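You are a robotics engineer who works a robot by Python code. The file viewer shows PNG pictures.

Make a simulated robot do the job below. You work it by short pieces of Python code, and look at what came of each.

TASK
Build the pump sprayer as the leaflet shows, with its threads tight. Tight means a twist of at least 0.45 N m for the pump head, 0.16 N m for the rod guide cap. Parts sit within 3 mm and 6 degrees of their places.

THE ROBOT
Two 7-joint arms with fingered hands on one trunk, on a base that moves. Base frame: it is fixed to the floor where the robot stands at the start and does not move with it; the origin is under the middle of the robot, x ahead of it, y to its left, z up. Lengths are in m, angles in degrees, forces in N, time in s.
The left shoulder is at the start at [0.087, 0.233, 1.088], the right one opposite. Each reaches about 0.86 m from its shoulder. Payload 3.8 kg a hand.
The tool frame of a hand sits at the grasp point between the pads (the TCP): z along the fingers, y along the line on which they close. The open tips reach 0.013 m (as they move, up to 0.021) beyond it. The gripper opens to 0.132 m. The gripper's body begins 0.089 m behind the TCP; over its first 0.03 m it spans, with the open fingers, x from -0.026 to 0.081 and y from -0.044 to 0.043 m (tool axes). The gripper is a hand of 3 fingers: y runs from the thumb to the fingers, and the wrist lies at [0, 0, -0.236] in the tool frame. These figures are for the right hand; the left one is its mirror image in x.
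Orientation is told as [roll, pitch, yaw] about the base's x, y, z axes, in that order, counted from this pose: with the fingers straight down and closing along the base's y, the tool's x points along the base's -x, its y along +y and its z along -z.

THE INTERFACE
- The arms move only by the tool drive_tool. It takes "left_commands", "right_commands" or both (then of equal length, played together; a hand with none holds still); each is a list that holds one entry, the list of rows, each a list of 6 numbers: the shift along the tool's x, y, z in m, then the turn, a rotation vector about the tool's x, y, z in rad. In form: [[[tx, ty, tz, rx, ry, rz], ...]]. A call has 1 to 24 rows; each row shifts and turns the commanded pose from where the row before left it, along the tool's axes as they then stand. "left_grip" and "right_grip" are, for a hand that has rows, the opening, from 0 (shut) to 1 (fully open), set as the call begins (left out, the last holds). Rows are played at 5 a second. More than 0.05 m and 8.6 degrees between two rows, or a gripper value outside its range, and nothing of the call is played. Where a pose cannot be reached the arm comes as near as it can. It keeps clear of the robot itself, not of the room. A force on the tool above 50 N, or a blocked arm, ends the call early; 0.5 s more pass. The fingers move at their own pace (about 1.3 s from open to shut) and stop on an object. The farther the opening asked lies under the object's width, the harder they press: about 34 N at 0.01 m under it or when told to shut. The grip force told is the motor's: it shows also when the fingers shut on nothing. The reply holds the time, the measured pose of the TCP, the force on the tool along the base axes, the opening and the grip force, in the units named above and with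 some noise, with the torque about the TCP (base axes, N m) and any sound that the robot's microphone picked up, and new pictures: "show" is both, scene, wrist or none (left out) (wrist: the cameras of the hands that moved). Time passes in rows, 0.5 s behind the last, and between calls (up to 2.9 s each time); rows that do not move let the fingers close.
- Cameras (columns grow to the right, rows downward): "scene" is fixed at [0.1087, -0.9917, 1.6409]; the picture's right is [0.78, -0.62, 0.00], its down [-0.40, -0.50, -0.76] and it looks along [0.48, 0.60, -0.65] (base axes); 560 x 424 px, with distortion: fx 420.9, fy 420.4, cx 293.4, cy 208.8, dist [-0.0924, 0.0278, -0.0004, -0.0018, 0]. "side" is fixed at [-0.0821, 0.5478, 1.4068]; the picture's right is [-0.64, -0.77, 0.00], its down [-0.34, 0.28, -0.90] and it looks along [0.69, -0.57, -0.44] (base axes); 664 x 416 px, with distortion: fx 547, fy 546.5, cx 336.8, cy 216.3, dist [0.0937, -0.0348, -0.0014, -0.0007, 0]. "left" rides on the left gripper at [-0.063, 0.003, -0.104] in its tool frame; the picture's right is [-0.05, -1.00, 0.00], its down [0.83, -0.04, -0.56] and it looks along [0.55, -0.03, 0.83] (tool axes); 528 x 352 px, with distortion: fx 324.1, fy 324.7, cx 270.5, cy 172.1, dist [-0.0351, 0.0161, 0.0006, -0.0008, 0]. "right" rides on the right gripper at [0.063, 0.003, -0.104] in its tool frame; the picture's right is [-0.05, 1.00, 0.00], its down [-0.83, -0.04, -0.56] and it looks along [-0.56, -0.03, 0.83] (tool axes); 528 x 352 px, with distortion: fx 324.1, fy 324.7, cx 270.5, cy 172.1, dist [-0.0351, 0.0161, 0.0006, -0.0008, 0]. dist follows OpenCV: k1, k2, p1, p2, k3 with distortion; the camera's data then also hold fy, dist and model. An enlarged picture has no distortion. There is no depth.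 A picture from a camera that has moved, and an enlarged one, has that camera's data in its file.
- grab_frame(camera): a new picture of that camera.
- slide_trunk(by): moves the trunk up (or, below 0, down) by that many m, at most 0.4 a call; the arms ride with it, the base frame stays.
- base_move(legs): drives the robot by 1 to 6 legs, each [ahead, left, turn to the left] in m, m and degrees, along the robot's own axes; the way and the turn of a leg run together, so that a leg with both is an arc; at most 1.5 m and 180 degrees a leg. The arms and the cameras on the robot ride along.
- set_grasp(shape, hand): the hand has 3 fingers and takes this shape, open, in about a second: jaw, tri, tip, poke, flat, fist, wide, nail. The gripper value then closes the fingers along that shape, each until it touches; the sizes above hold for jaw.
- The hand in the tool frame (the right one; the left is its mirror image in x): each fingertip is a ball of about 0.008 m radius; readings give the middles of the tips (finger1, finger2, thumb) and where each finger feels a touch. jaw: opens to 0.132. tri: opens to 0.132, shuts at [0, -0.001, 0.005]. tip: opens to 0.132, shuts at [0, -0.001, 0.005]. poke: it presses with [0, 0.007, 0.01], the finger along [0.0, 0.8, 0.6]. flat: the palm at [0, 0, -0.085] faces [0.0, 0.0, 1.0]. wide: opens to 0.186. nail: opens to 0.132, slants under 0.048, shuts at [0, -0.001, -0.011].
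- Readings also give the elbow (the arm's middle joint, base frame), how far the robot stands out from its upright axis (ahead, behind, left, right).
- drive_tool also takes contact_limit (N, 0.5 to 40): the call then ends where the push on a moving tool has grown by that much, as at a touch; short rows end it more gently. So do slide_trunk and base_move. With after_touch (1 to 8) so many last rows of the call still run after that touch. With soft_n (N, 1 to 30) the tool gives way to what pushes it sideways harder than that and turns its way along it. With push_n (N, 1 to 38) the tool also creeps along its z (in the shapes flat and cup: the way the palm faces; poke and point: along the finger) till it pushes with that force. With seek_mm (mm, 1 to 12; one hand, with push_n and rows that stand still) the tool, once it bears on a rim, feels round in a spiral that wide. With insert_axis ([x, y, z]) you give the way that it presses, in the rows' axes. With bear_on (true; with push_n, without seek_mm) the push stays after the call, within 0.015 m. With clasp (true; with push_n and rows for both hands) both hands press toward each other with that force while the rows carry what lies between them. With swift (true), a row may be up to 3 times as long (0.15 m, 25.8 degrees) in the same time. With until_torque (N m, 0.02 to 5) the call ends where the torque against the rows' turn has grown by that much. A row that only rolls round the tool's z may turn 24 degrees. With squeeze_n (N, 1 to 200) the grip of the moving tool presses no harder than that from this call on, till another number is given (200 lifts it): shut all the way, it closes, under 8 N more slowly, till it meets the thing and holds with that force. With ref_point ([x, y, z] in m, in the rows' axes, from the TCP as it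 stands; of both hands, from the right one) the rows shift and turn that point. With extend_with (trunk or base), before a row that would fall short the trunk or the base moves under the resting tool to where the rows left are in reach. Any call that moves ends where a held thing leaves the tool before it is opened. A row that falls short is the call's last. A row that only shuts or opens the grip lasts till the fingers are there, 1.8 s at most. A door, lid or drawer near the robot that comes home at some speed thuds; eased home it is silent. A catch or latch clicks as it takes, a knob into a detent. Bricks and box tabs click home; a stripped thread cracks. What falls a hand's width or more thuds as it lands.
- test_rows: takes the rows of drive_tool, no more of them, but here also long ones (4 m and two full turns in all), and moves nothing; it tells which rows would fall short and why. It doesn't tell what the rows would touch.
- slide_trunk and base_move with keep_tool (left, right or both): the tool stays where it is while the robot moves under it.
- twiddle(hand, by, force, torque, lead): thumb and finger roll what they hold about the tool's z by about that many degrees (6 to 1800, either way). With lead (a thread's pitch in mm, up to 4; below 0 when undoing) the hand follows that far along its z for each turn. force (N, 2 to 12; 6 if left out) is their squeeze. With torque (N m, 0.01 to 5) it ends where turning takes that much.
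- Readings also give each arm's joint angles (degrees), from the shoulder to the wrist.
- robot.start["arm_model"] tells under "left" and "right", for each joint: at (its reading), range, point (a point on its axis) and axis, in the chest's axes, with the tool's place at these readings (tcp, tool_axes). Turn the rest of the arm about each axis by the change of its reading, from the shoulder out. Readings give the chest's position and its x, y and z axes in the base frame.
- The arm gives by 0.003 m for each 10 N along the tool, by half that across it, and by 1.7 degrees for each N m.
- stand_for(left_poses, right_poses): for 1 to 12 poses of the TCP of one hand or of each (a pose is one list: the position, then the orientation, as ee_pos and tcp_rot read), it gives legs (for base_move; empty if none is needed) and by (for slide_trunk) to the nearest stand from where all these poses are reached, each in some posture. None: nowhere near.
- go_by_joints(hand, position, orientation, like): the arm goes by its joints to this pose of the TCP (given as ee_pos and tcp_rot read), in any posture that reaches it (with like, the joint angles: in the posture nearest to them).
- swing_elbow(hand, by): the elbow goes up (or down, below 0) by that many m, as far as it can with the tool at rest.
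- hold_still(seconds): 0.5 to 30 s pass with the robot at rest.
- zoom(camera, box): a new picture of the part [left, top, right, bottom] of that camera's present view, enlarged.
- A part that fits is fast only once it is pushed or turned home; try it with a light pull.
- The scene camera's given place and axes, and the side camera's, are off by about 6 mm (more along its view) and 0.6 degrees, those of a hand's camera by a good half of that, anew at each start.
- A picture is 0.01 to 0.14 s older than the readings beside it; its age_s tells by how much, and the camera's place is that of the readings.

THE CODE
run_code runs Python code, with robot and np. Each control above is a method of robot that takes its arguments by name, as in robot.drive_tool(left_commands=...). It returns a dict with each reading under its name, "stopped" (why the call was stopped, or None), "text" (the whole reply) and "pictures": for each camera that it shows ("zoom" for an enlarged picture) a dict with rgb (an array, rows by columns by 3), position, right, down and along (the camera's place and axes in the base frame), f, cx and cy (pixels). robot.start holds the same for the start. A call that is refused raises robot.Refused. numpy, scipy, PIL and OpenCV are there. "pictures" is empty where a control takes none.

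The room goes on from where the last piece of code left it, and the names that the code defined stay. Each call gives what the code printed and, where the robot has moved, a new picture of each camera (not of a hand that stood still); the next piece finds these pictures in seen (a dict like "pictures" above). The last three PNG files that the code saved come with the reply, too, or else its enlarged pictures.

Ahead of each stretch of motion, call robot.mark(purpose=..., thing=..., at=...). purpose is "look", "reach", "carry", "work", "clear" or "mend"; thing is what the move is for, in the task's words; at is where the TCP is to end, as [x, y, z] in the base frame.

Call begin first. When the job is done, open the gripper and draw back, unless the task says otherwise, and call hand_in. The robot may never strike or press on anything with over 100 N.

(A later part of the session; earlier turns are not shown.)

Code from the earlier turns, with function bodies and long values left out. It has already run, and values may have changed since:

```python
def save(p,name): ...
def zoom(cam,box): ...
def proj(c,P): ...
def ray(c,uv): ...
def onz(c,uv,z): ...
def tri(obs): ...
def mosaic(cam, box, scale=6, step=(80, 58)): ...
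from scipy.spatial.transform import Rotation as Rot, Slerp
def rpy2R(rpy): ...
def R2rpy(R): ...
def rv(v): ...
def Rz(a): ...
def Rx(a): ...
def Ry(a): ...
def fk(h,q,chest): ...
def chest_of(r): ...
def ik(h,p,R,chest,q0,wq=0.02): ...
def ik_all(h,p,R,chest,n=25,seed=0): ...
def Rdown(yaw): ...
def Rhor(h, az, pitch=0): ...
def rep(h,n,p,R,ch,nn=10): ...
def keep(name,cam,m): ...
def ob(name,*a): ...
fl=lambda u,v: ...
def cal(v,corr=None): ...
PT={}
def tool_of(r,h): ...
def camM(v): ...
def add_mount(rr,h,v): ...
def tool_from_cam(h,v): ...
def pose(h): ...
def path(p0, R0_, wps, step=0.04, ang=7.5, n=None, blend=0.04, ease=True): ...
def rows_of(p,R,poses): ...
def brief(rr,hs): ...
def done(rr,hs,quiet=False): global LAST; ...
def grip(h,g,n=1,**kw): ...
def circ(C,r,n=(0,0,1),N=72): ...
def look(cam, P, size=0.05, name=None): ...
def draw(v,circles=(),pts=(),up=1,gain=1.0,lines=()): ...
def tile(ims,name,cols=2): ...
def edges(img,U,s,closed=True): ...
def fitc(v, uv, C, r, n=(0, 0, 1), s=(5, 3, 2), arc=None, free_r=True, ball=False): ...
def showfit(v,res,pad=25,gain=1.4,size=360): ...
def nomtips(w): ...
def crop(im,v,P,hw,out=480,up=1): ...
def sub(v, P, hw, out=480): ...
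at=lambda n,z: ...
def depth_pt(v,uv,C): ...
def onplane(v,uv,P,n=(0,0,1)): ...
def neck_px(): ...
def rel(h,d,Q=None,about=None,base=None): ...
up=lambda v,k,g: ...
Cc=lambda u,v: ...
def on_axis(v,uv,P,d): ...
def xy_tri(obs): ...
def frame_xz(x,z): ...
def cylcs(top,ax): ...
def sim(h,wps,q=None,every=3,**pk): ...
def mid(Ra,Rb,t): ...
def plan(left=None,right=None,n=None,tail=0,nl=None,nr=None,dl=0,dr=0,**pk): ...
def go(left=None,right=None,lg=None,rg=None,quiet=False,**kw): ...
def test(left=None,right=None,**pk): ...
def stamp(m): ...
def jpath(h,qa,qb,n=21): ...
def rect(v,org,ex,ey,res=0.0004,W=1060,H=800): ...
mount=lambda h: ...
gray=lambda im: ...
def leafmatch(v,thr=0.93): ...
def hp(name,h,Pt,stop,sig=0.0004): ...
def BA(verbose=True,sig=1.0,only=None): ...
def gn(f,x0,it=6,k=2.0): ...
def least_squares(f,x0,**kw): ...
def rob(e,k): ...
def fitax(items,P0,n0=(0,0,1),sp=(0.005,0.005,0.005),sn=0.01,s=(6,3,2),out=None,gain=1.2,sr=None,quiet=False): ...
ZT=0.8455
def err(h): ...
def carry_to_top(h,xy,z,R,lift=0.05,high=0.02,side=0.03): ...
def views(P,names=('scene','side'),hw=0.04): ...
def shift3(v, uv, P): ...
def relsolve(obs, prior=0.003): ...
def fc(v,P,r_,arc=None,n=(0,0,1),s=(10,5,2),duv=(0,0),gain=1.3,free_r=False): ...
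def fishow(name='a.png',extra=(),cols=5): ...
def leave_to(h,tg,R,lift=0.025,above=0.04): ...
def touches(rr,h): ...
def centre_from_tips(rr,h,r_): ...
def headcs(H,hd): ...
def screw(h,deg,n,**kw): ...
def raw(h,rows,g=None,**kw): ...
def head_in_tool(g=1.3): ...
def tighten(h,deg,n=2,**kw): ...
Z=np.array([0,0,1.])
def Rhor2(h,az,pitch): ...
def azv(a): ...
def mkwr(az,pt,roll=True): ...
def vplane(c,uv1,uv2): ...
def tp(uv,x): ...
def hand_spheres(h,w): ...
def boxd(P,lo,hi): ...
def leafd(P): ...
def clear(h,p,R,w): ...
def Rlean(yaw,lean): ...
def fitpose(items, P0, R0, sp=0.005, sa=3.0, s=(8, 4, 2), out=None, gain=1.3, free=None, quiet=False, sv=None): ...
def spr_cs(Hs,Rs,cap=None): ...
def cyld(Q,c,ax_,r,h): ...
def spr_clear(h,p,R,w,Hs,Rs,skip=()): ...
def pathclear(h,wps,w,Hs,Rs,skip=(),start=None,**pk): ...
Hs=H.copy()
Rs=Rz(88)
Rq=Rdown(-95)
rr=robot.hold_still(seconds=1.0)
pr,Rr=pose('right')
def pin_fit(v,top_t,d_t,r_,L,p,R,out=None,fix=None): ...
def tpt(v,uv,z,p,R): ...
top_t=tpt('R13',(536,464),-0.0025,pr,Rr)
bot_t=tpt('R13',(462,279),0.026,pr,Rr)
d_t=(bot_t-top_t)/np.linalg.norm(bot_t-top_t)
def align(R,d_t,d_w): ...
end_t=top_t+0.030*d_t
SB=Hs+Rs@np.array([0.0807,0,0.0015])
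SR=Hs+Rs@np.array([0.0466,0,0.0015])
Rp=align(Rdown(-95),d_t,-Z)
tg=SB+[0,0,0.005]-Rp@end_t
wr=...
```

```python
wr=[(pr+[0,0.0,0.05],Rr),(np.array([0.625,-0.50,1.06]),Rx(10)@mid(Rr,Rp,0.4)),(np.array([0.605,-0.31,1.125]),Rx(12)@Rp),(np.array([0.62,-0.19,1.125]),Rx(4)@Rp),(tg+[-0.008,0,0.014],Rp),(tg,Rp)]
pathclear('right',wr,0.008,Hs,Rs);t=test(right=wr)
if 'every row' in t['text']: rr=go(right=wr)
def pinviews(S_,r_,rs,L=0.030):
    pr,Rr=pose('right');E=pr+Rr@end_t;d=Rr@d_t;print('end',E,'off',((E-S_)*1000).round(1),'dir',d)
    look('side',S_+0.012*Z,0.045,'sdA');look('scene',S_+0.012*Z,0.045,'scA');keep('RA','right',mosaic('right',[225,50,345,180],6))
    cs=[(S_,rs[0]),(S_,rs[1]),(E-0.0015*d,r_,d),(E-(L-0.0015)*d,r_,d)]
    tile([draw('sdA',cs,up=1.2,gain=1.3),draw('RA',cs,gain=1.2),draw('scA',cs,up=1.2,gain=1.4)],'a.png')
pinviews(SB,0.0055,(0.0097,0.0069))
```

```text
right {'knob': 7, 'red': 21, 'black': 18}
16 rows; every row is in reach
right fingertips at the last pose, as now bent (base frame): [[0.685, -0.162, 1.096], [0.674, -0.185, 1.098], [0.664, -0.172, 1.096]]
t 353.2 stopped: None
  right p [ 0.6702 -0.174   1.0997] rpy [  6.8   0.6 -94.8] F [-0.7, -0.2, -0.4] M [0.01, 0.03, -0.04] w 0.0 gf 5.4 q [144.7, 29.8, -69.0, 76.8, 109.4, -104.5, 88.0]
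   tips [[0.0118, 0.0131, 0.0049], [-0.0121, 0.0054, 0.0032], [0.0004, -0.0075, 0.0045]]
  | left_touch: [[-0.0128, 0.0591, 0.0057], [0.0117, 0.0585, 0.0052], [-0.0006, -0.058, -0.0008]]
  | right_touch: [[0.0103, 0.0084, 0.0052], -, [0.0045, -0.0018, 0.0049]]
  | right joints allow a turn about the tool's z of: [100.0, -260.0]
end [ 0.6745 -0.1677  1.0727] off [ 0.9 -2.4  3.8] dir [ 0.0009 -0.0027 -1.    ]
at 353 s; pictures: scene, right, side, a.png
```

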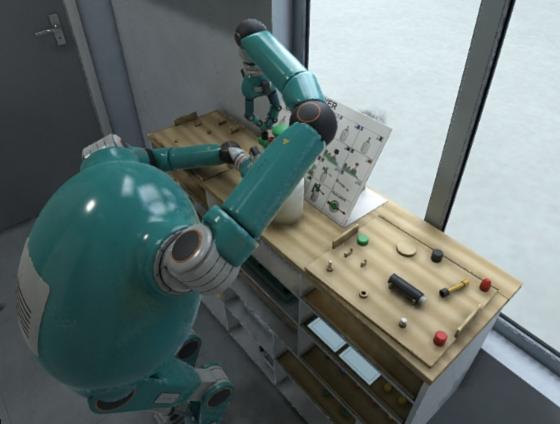

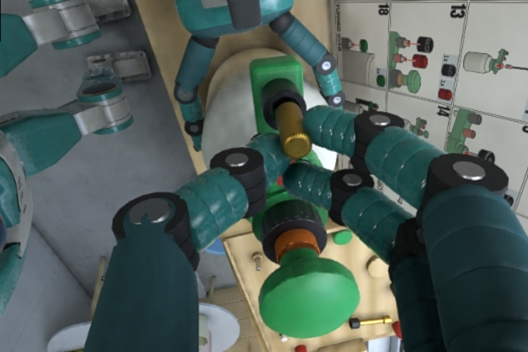

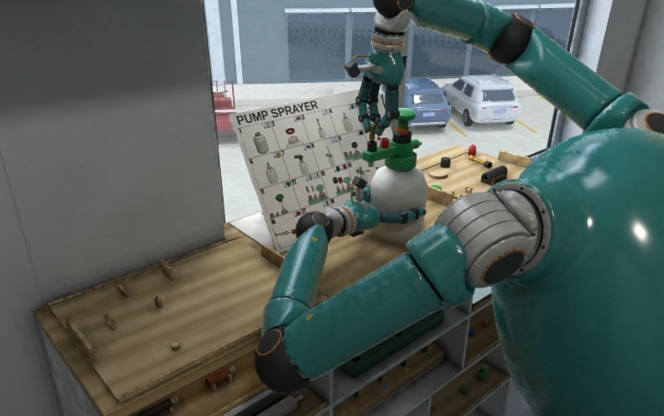

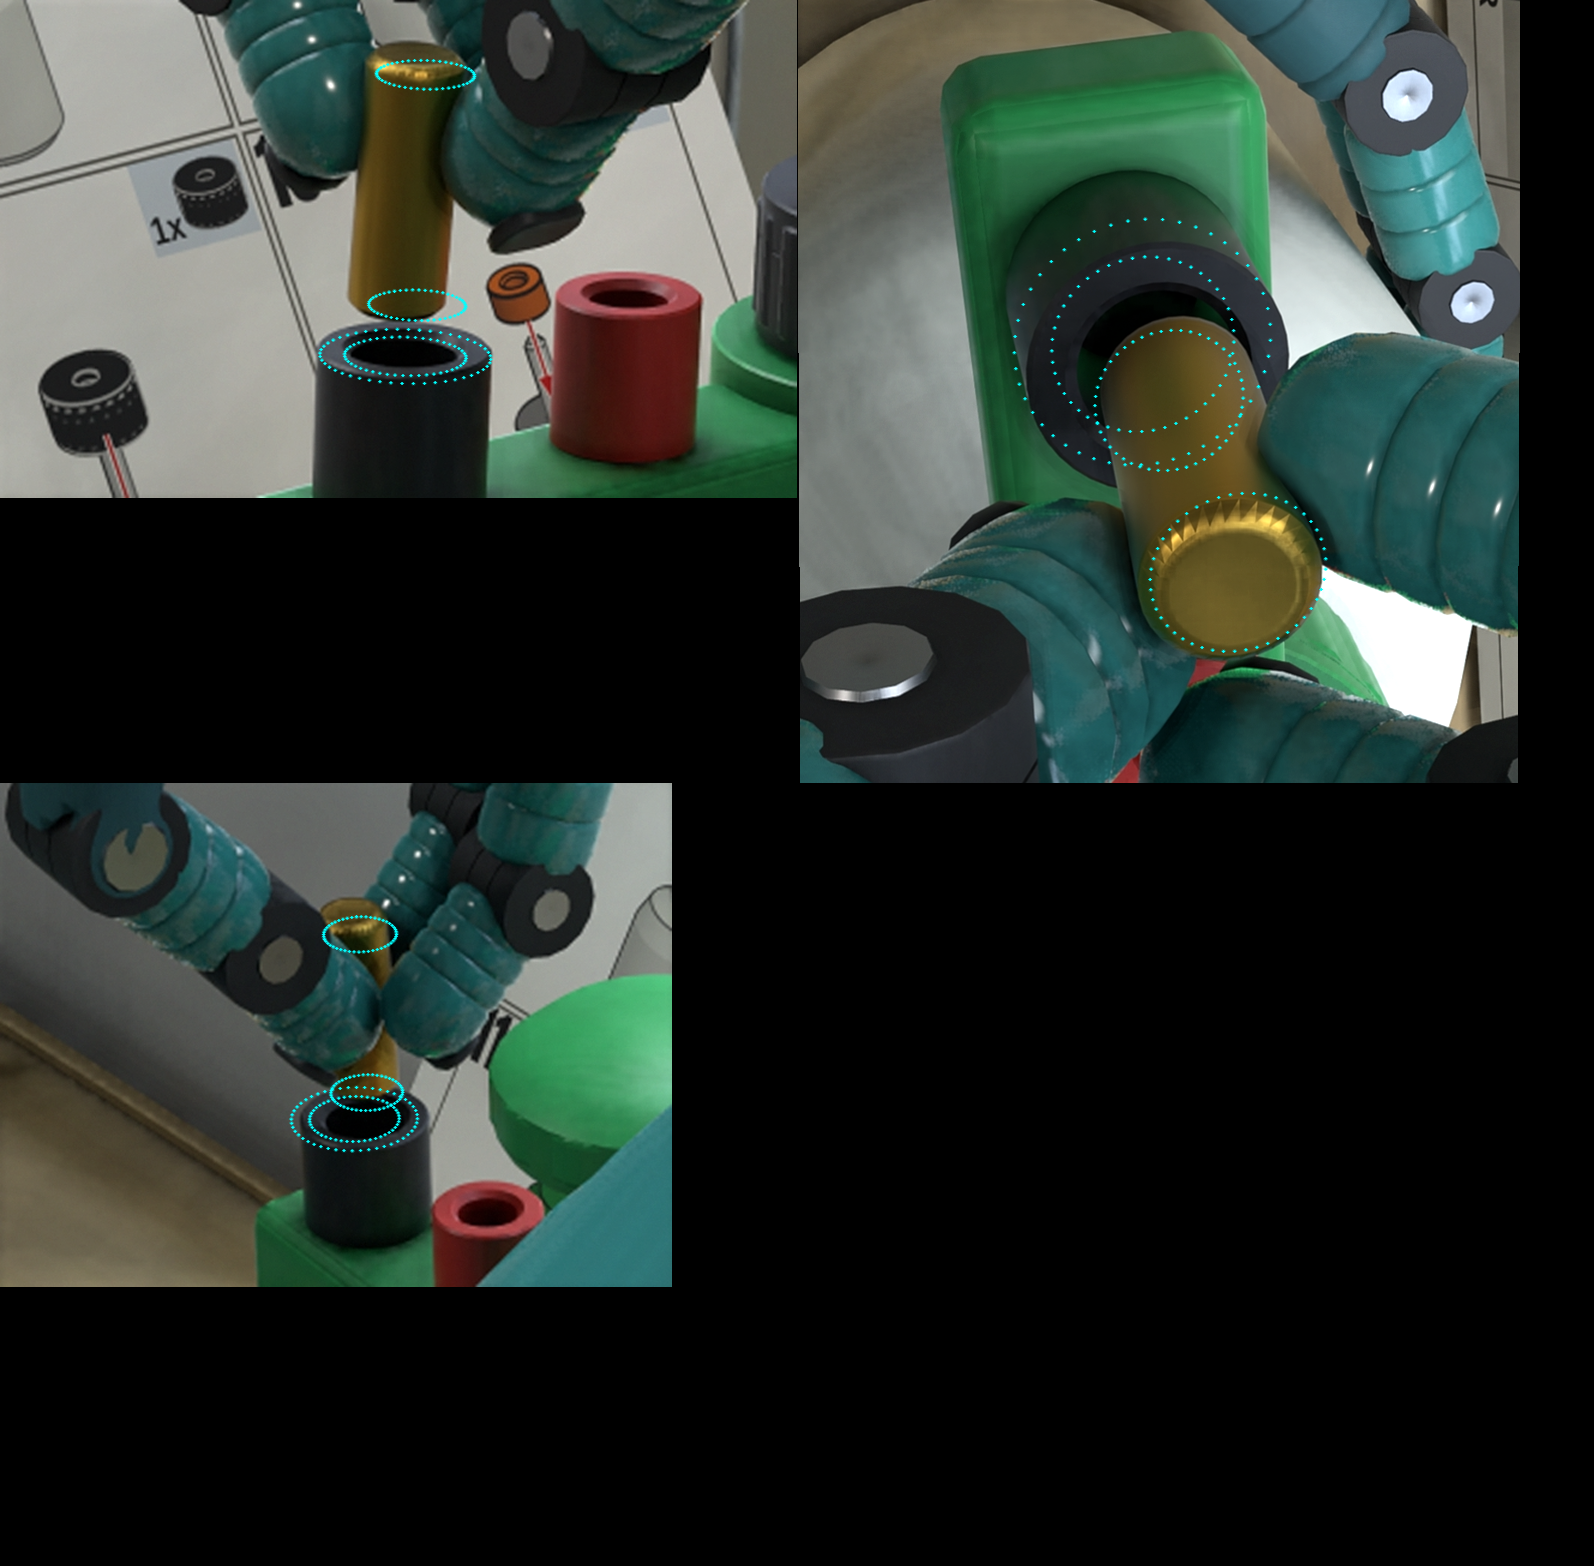

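```python
def insert(h,E,dxyz,d_real,d_want,depth,step=0.003,lim=2.5,first=0.001,**kw):
    # turn about the part's end so that d_real becomes d_want, shift, then go along d_want
    p0=pose(h);d_real=np.array(d_real,float);d_real/=np.linalg.norm(d_real);d_want=np.array(d_want,float)
    Q=align(np.eye(3),d_real,d_want);w1=rel(h,np.array(dxyz)+first*d_want,Q,E,p0)
    ang=np.degrees(Rot.from_matrix(Q).magnitude());m=max(1,int(np.ceil(max(ang/3,np.linalg.norm(w1[0]-p0[0])/0.004))))
    n=int(np.ceil((depth-first)/step))
    ps=[(p0[0]+(w1[0]-p0[0])*k/m,mid(p0[1],w1[1],k/m)) for k in range(1,m+1)]+[(w1[0]+d_want*(depth-first)*k/n,w1[1]) for k in range(1,n+1)]
    rr=raw(h,rows_of(*p0,ps),contact_limit=lim,**kw);print('  went along %.1f mm'%((pose(h)[0]-p0[0])@d_want*1000));return rr
pr,Rr=pose('right');E=pr+Rr@end_t
rr=insert('right',E,[-0.0004,-0.0006,0],[0.037,0.03,-1],-Z,0.018)
look('side',SB+0.008*Z,0.045,'sdA');keep('RA','right',mosaic('right',[225,70,345,190],5))
tile([draw('sdA',up=1.2,gain=1.3),draw('RA',gain=1.2)],'a.png')
```

```text
t 354.9 stopped: None
  right p [ 0.671  -0.1724  1.0828] rpy [  4.7  -1.1 -95. ] F [1.1, -0.3, 0.2] M [0.0, -0.05, 0.02] w 0.0 gf 4.8 q [146.0, 29.4, -74.1, 75.9, 113.1, -102.2, 86.5]
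   tips [[0.0118, 0.0131, 0.0049], [-0.0121, 0.0054, 0.0032], [0.0004, -0.0075, 0.0045]]
  | left_touch: [[-0.0115, 0.0587, 0.0063], [0.0124, 0.0592, 0.0045], [-0.0003, -0.0584, -0.0007]]
  | right_touch: [[0.0084, 0.0084, 0.0065], -, [0.0041, -0.0013, 0.0051]]
  | right joints allow a turn about the tool's z of: [90.0, -260.0]
  went along 16.9 mm
at 355 s; pictures: scene, right, side, a.png
```

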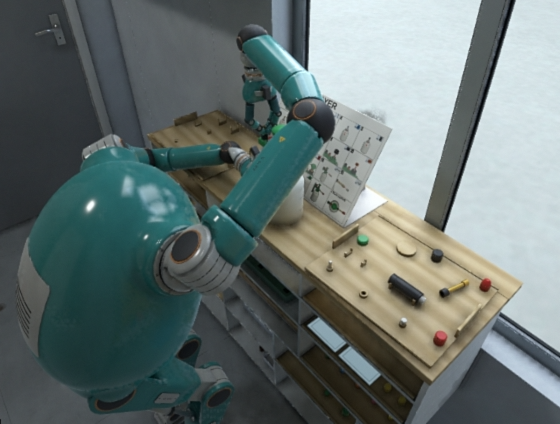

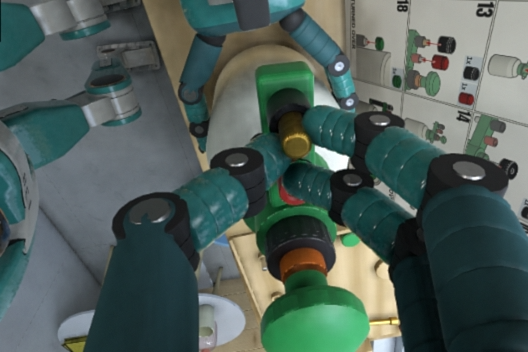

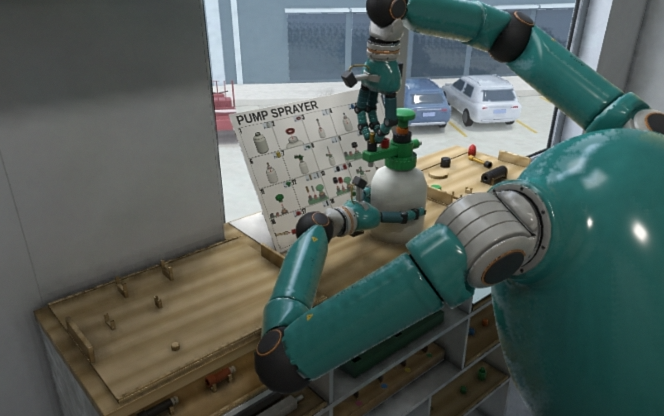

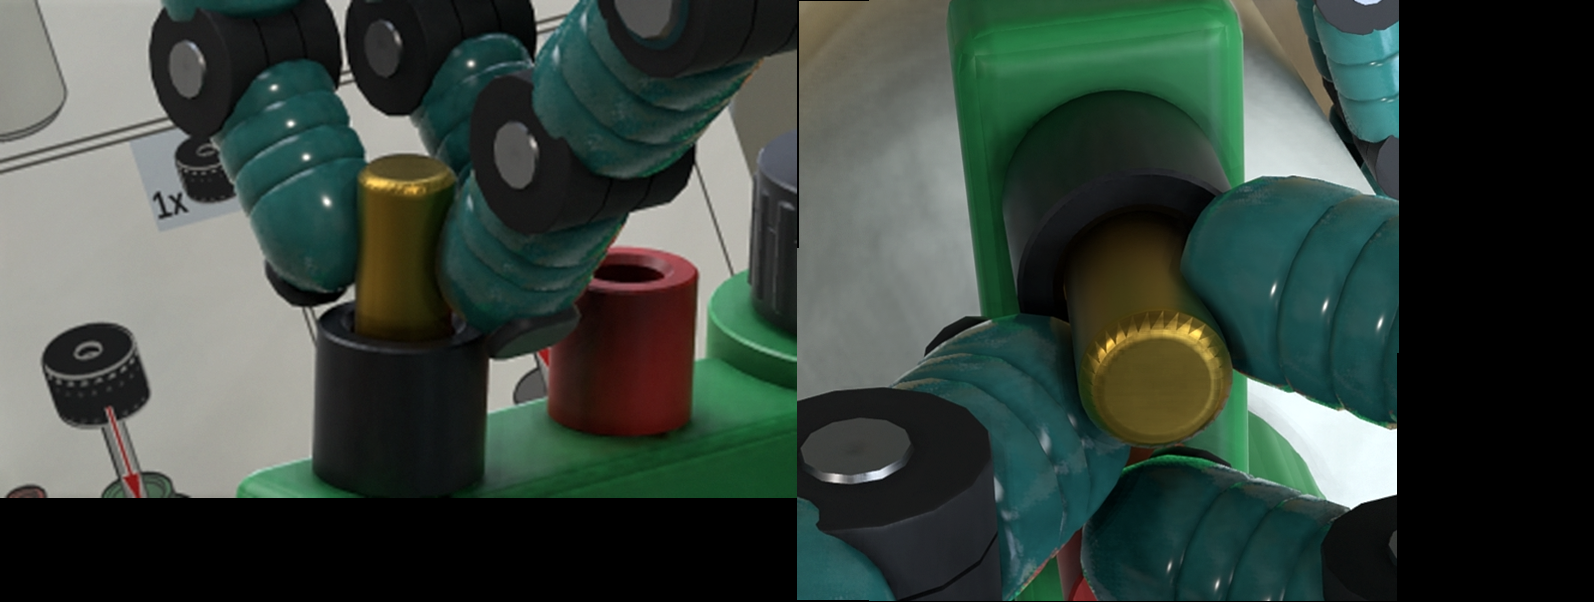

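```python
rr=grip('right',0.018/0.132,n=2)
look('side',SB+0.008*Z,0.045,'sdA');keep('RA','right',mosaic('right',[225,70,345,190],5))
cs=[(SB+[0.0008,0.0005,h_],0.0055) for h_ in (0.010,0.015)]
tile([draw('sdA',cs,up=1.2,gain=1.3),draw('RA',gain=1.2)],'a.png')
```

```text
t 356.3 stopped: None
  right p [ 0.6708 -0.1723  1.0828] rpy [  4.7  -1.1 -95. ] F [-0.2, 0.4, -0.3] M [-0.04, 0.0, 0.0] w 0.017 gf 0.0 q [146.0, 29.4, -74.1, 75.9, 113.1, -102.2, 86.5]
   tips [[0.0124, 0.0174, 0.0051], [-0.0113, 0.016, 0.0045], [0.0003, -0.0188, 0.0042]]
  | left_mean force: [-0.15, 0.19, 0.31]
  | left_touch: [[-0.0119, 0.0589, 0.0056], [0.0114, 0.0591, 0.0045], [-0.0005, -0.0574, -0.0011]]
  | right_mean force: [0.08, -0.19, 0.15]
  | right joints allow a turn about the tool's z of: [90.0, -260.0]
at 356 s; pictures: scene, right, side, a.png
```

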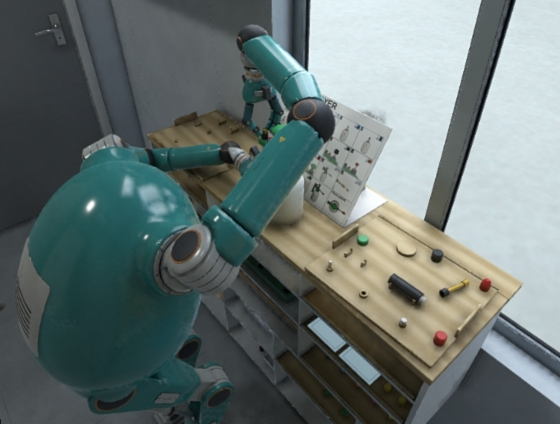

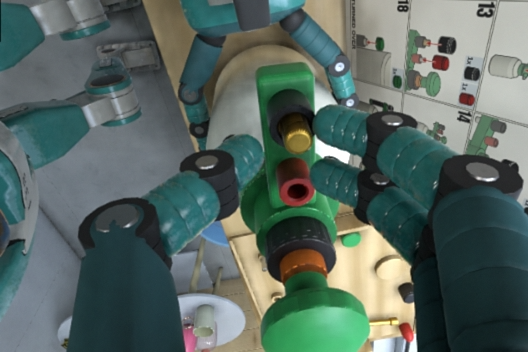

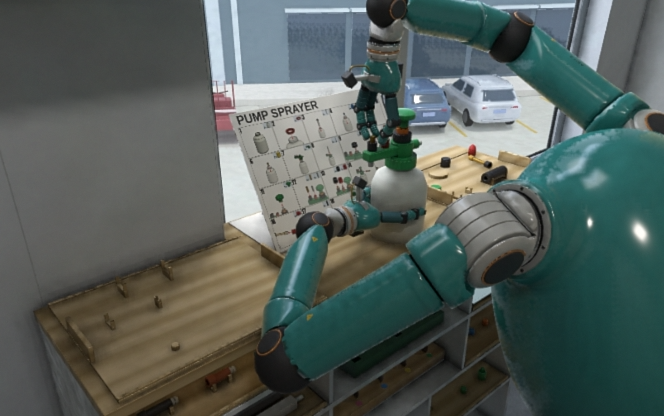

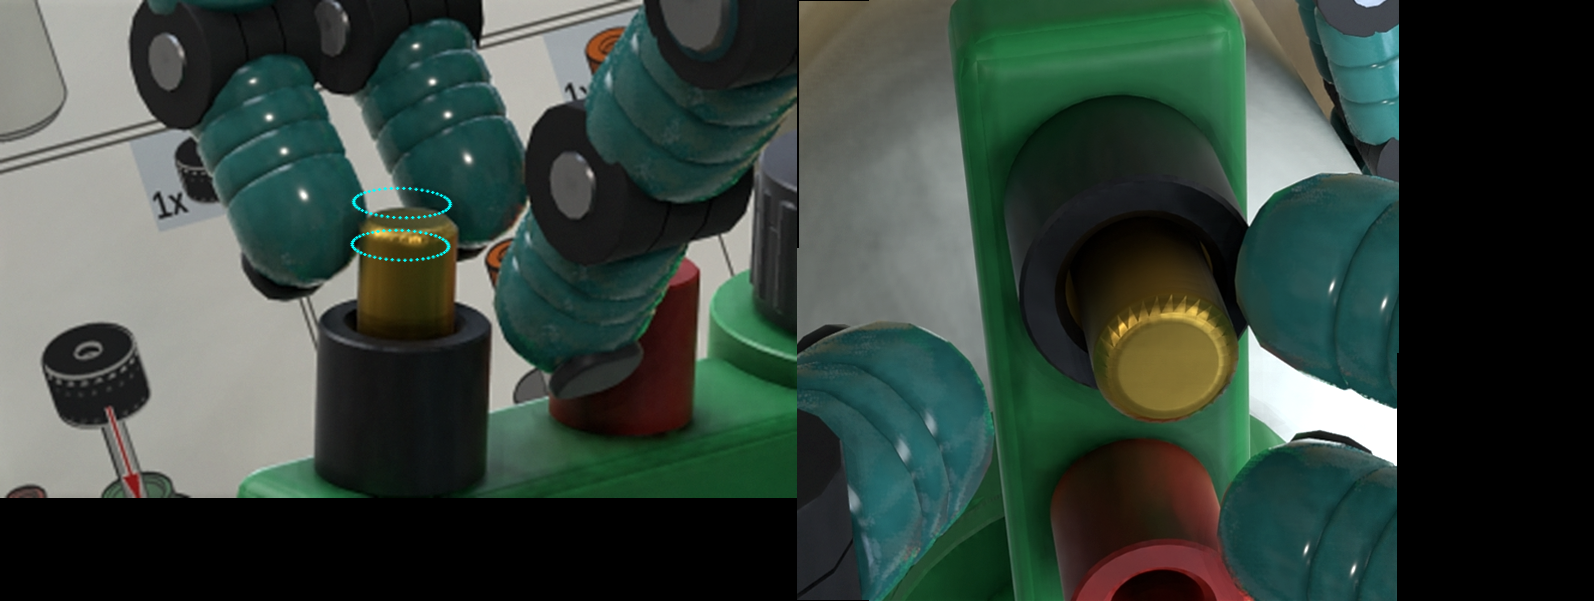

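```python
SP=PT['steelpin']+[0.0005,-0.001,0];pin_t=np.array([0.0062,0.002,0.005])
robot.mark(purpose='reach',thing='steel pin',at=list(SP))
pr,Rr=pose('right');tg=np.r_[SP[:2],0.8685]-Rq@pin_t+[0,0,0.02]
wr=[(pr+[0,0,0.028],Rr),(np.array([0.615,-0.19,1.12]),Rx(4)@Rr),(np.array([0.595,-0.31,1.10]),Rx(12)@Rq),(np.array([0.615,-0.47,0.98]),Rx(3)@Rq),(tg,Rq)]
pathclear('right',wr,0.022,Hs,Rs);t=test(right=wr)
if 'every row' in t['text']: rr=go(right=wr,rg=0.022/0.132)
keep('R12','right',mosaic('right',[235,55,345,165],6));pr,Rr=pose('right')
cs=[(SP,0.003),(np.r_[SP[:2],0.8555],0.009),(np.r_[SP[:2],ZT],0.009)]
look('scene',SP,0.04,'scP')
tile([draw('R12',cs),draw('scP',cs,up=1.4)],'a.png')
```

```text
right {'stem': 20, 'knob': 1, 'red': 12, 'black': 8, 'arm': 23}
14 rows; every row is in reach
right fingertips at the last pose, as now bent (base frame): [[0.645, -0.493, 0.888], [0.642, -0.517, 0.888], [0.608, -0.502, 0.888]]
t 359.7 stopped: None
  right p [ 0.6255 -0.5047  0.8941] rpy [ -0.2   0.3 -94.9] F [-0.2, 0.4, -0.1] M [0.0, 0.0, 0.02] w 0.0209 gf 0.0 q [107.1, 89.1, -70.2, 129.5, 101.8, -86.3, 70.6]
   tips [[0.0124, 0.0186, 0.0058], [-0.012, 0.0182, 0.0052], [0.0004, -0.0211, 0.0059]]
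  | left_touch: [[-0.0122, 0.0587, 0.006], [0.0121, 0.0587, 0.0043], [-0.0003, -0.0578, -0.0017]]
  | right joints allow a turn about the tool's z of: [100.0, -240.0]
at 360 s; pictures: scene, right, side, a.png
```

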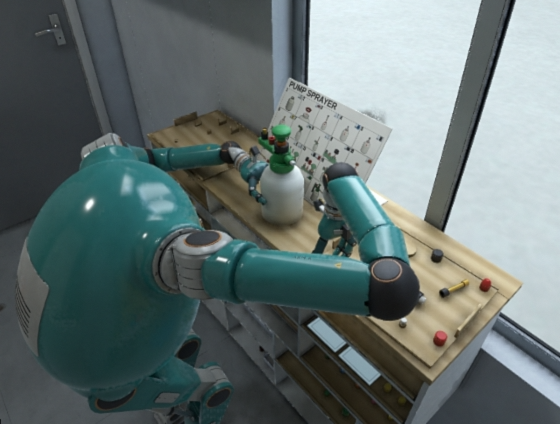

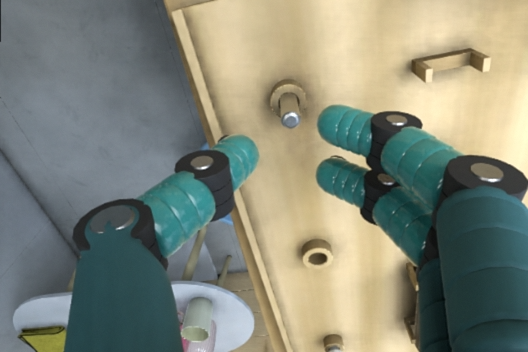

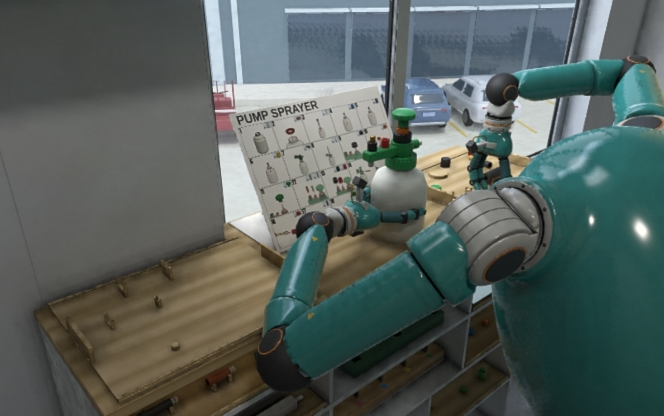

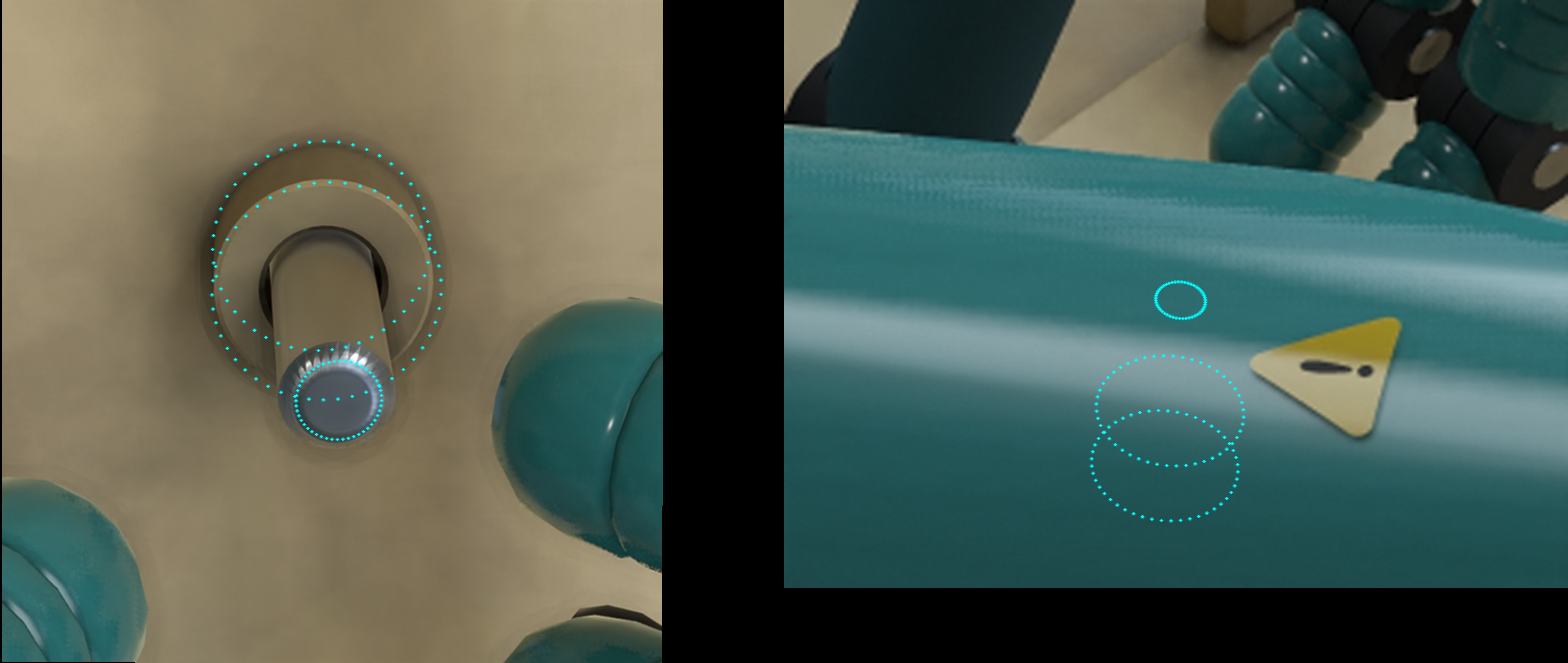

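```python
SP=onplane('R12',(338,400),[0,0,0.8753]);print(SP)
pin_t=np.array([-0.0062,0.002,0.005]);tg=np.r_[SP[:2],0.8685]-Rq@pin_t
rr=go(right=[(tg+[0,0,0.012],Rq),(tg,Rq)],n=4,blend=0.005)
keep('R12','right',mosaic('right',[210,110,350,220],6));pr,Rr=pose('right')
cs=[(SP,0.003),(np.r_[SP[:2],0.8555],0.009),(np.r_[SP[:2],ZT],0.009)]
save(draw('R12',cs),'a.png');print(Rr.T@(SP-pr))
```

```text
[ 0.6282 -0.4976  0.8753]
t 360.9 stopped: None
  right p [ 0.6264 -0.49    0.8724] rpy [  0.4   0.  -95. ] F [0.0, -0.3, -0.6] M [0.01, 0.02, 0.02] w 0.0209 gf 0.1 q [105.4, 85.7, -71.4, 130.3, 98.0, -84.8, 74.3]
   tips [[0.0124, 0.0186, 0.0058], [-0.012, 0.0182, 0.0052], [0.0004, -0.0211, 0.0059]]
  | left_touch: [[-0.0124, 0.0584, 0.0059], [0.0126, 0.0594, 0.0058], [-0.0001, -0.0587, -0.0007]]
  | right joints allow a turn about the tool's z of: [90.0, -240.0]
[-0.0073  0.0025 -0.0029]
at 361 s; pictures: scene, right, side, a.png
```

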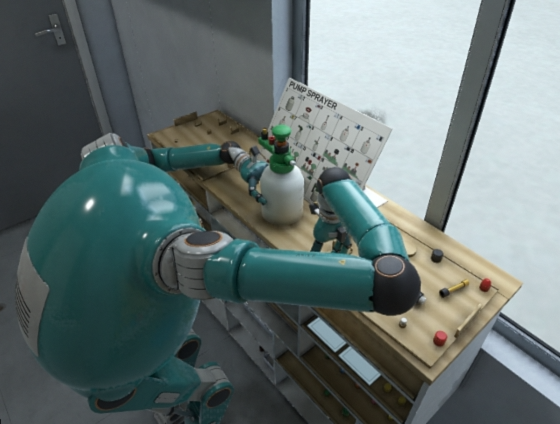

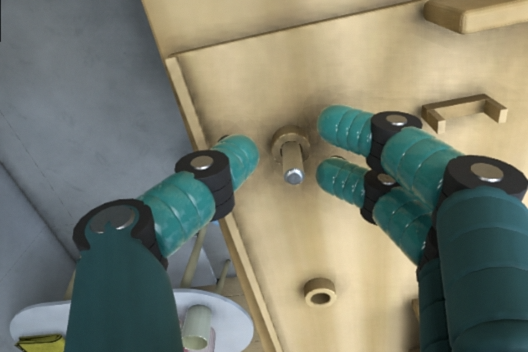

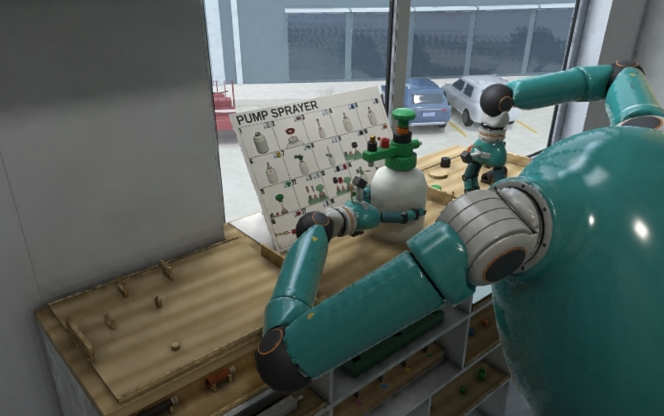

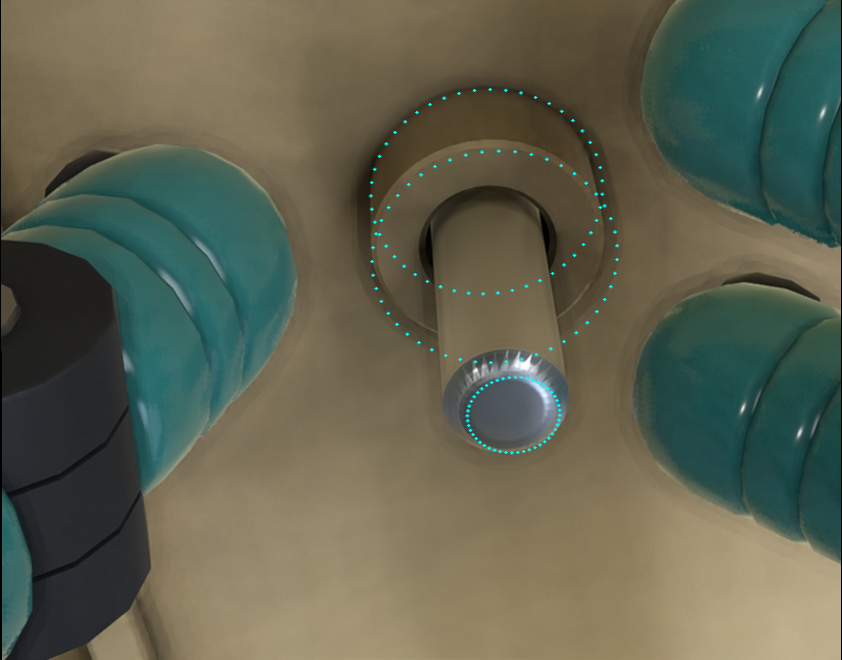

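```python
rr=raw('right',[[-0.0009,0,0,0,0,0]])
rr=grip('right',0,squeeze_n=5)
robot.mark(purpose='carry',thing='steel pin',at=[0.672,-0.193,1.082])
if len(touches(rr,'right'))>=2: rr=raw('right',[[0,0,-0.005,0,0,0],[0,0,-0.008,0,0,0],[0,0,-0.008,0,0,0]])
keep('R13','right',mosaic('right',[210,100,350,220],6));pr,Rr=pose('right');look('side',pr,0.05,'sdP')
tile([draw('R13'),draw('sdP',gain=1.3)],'a.png')
```

```text
t 361.3 stopped: None
  right p [ 0.6269 -0.4906  0.8733] rpy [  0.4   0.  -94.9] F [-0.2, 0.1, 0.5] M [0.01, 0.0, -0.01] w 0.0209 gf 0.1 q [105.3, 86.0, -71.3, 130.3, 98.0, -84.7, 74.0]
   tips [[0.0124, 0.0186, 0.0058], [-0.012, 0.0182, 0.0052], [0.0004, -0.0211, 0.0059]]
  | left_touch: [[-0.0125, 0.059, 0.0057], [0.0119, 0.0586, 0.0049], [0.0001, -0.0576, -0.0008]]
  | right joints allow a turn about the tool's z of: [90.0, -240.0]
t 362.6 stopped: None
  right p [ 0.6271 -0.4906  0.8733] rpy [  0.4  -0.  -94.9] F [-1.0, -0.2, 0.4] M [0.02, -0.03, -0.03] w 0.0 gf 4.7 q [105.3, 85.9, -71.3, 130.3, 98.0, -84.7, 74.0]
   tips [[0.0125, 0.0043, 0.004], [-0.0124, 0.011, 0.0068], [0.0004, -0.007, 0.0037]]
  | left_mean force: [0.04, 0.07, 0.3]
  | left_touch: [[-0.0116, 0.0589, 0.0061], [0.0124, 0.0595, 0.0064], [-0.0008, -0.0592, -0.0009]]
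  | right_mean force: [-0.18, -0.02, 0.29]
  | right_touch: [-, [-0.0083, 0.0064, 0.0049], [-0.0034, -0.0008, 0.0044]]
  | right joints allow a turn about the tool's z of: [90.0, -240.0]
t 363.6 stopped: None
  right p [ 0.6267 -0.4912  0.8923] rpy [  0.5   0.  -94.9] F [0.5, 0.0, -0.2] M [0.02, 0.0, 0.01] w 0.0 gf 4.7 q [107.3, 86.3, -69.7, 129.4, 100.9, -87.0, 73.4]
   tips [[0.0127, 0.0033, 0.0045], [-0.0124, 0.011, 0.0068], [0.0004, -0.007, 0.0037]]
  | left_touch: [[-0.0115, 0.0592, 0.0068], [0.0117, 0.0583, 0.0054], [-0.0007, -0.0586, -0.0011]]
  | right_touch: [-, [-0.008, 0.006, 0.005], [-0.0018, -0.0005, 0.0049]]
  | right joints allow a turn about the tool's z of: [100.0, -240.0]
at 364 s; pictures: scene, right, side, a.png
```

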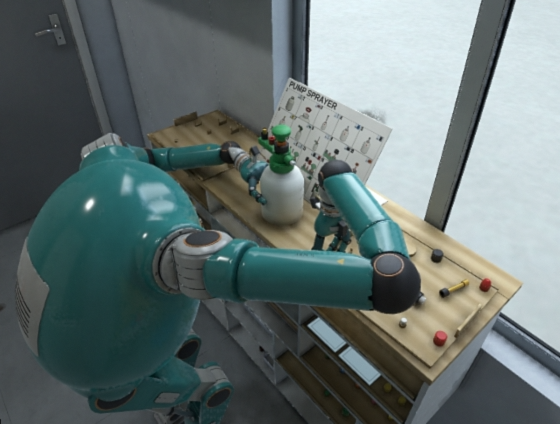

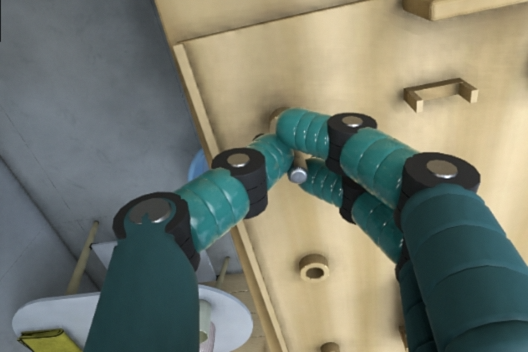

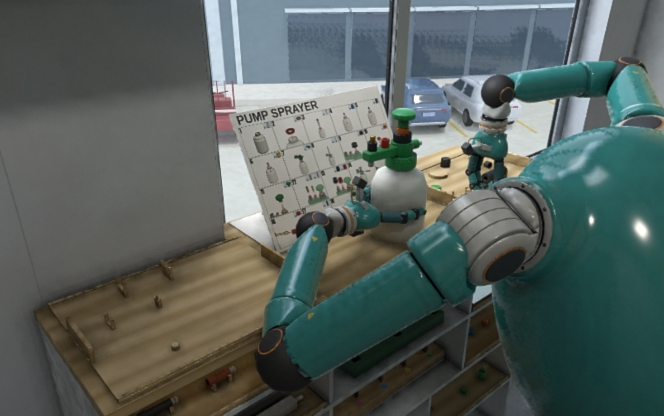

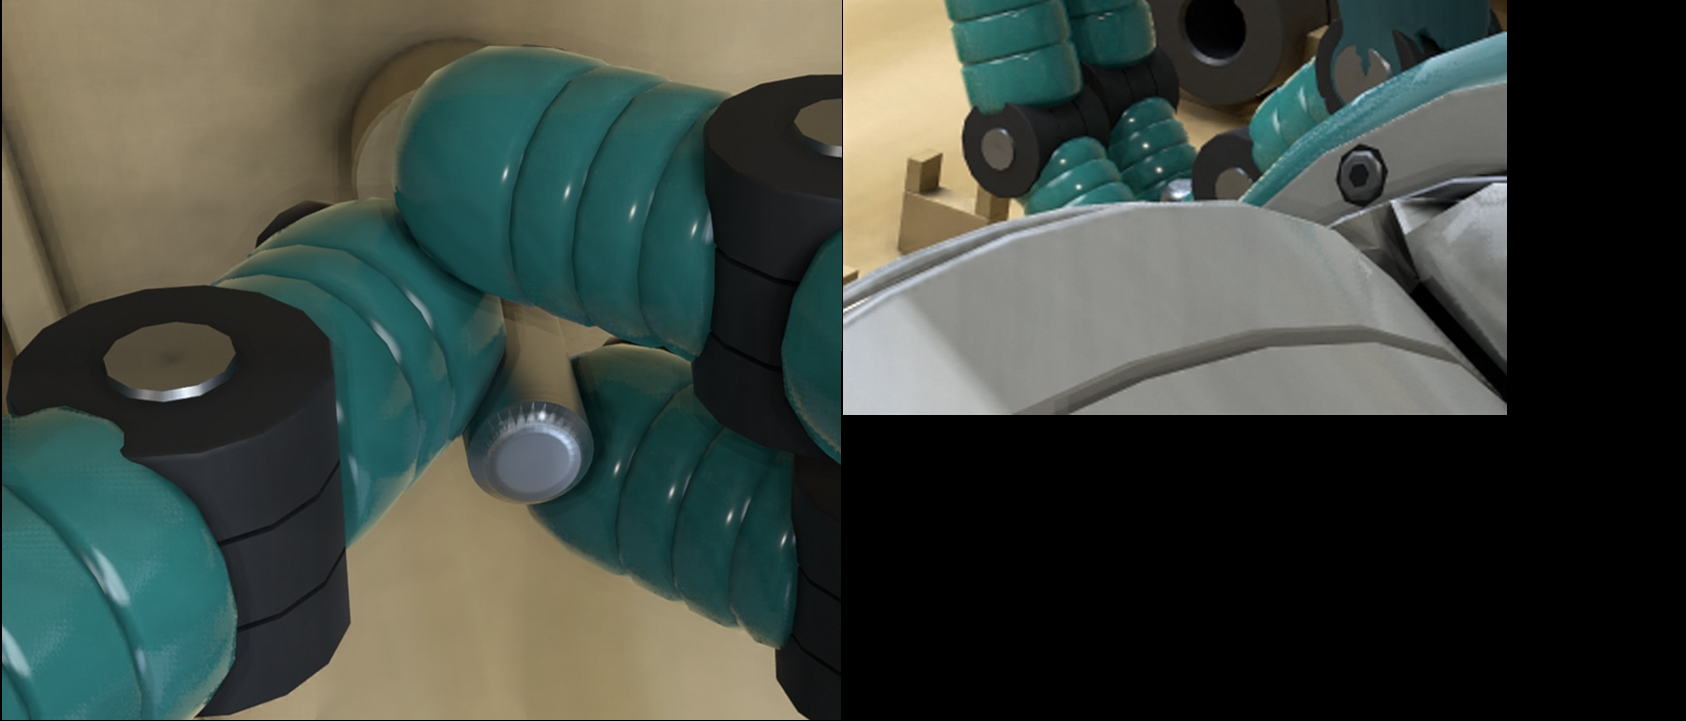

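```python
top_t=tpt('R13',(532,458),-0.002,pr,Rr);print(top_t)
d_t=np.array([0.0,-0.05,1.0]);d_t/=np.linalg.norm(d_t);end_t=top_t+0.030*d_t
SB=SB+[0.0008,0.0003,0];SR=SR+[0.0006,0.0002,0]
Rp=align(Rdown(-108),d_t,-Z);tg=SR+[0,0,0.006]-Rp@end_t
wr=[(pr+[0,0.0,0.04],Rr),(np.array([0.605,-0.42,1.05]),Rx(8)@mid(Rr,Rp,0.4)),(np.array([0.58,-0.29,1.12]),Rx(10)@Rp),(np.array([0.60,-0.185,1.125]),Rx(2)@Rp),(tg+[-0.012,0.005,0.016],Rp),(tg,Rp)]
def pathclear(h,wps,w,Hs,Rs,skip=(),start=None,**pk):
    ps=path(*(start or pose(h)),wps,n=60,**pk);D=[spr_clear(h,p,R,w,Hs,Rs,skip) for p,R in ps];E=[clear(h,p,R,w) for p,R in ps]
    o={k:round(min(d[k] for d in D)*1000) for k in D[0]};o.update({k:round(min(d[k] for d in E)*1000) for k in E[0]})
    C,r=hand_spheres(h,w);o['tray']=round(min(((p+C@R.T)[:,2]-r).min() for p,R in ps)*1000-845.5)
    print(h,{k:v for k,v in o.items() if v<25});return o
o=pathclear('right',wr,0.004,Hs,Rs);t=test(right=wr)
if 'every row' in t['text'] and min(o.values())>=4:
    rr=go(right=wr);pinviews(SR,0.004,(0.0085,0.0056))
```

```text
[-0.0066  0.0038 -0.002 ]
right {'gcap': 24, 'stem': 18, 'knob': 5, 'red': 20, 'black': 23}
14 rows; every row is in reach
right fingertips at the last pose, as now bent (base frame): [[0.681, -0.181, 1.099], [0.681, -0.206, 1.097], [0.668, -0.189, 1.098]]
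t 366.9 stopped: None
  right p [ 0.6734 -0.1902  1.1018] rpy [   2.5   -0.2 -108.2] F [-0.8, 0.6, 0.3] M [0.01, -0.03, 0.0] w 0.0 gf 5.1 q [145.3, 31.8, -72.5, 74.6, 114.7, -105.0, 97.5]
   tips [[0.0127, 0.0033, 0.0045], [-0.0125, 0.0099, 0.0049], [0.0004, -0.007, 0.0037]]
  | left_touch: [[-0.0121, 0.0591, 0.0058], [0.0121, 0.0586, 0.0061], [0.0002, -0.0593, -0.0023]]
  | right_touch: [-, [-0.0077, 0.0052, 0.005], [-0.0021, -0.0003, 0.0052]]
  | right joints allow a turn about the tool's z of: [80.0, -270.0]
end [ 0.6746 -0.1977  1.074 ] off [1.6 1.5 5.1] dir [-0.0064 -0.0015 -1.    ]
at 367 s; pictures: scene, right, side, a.png
```

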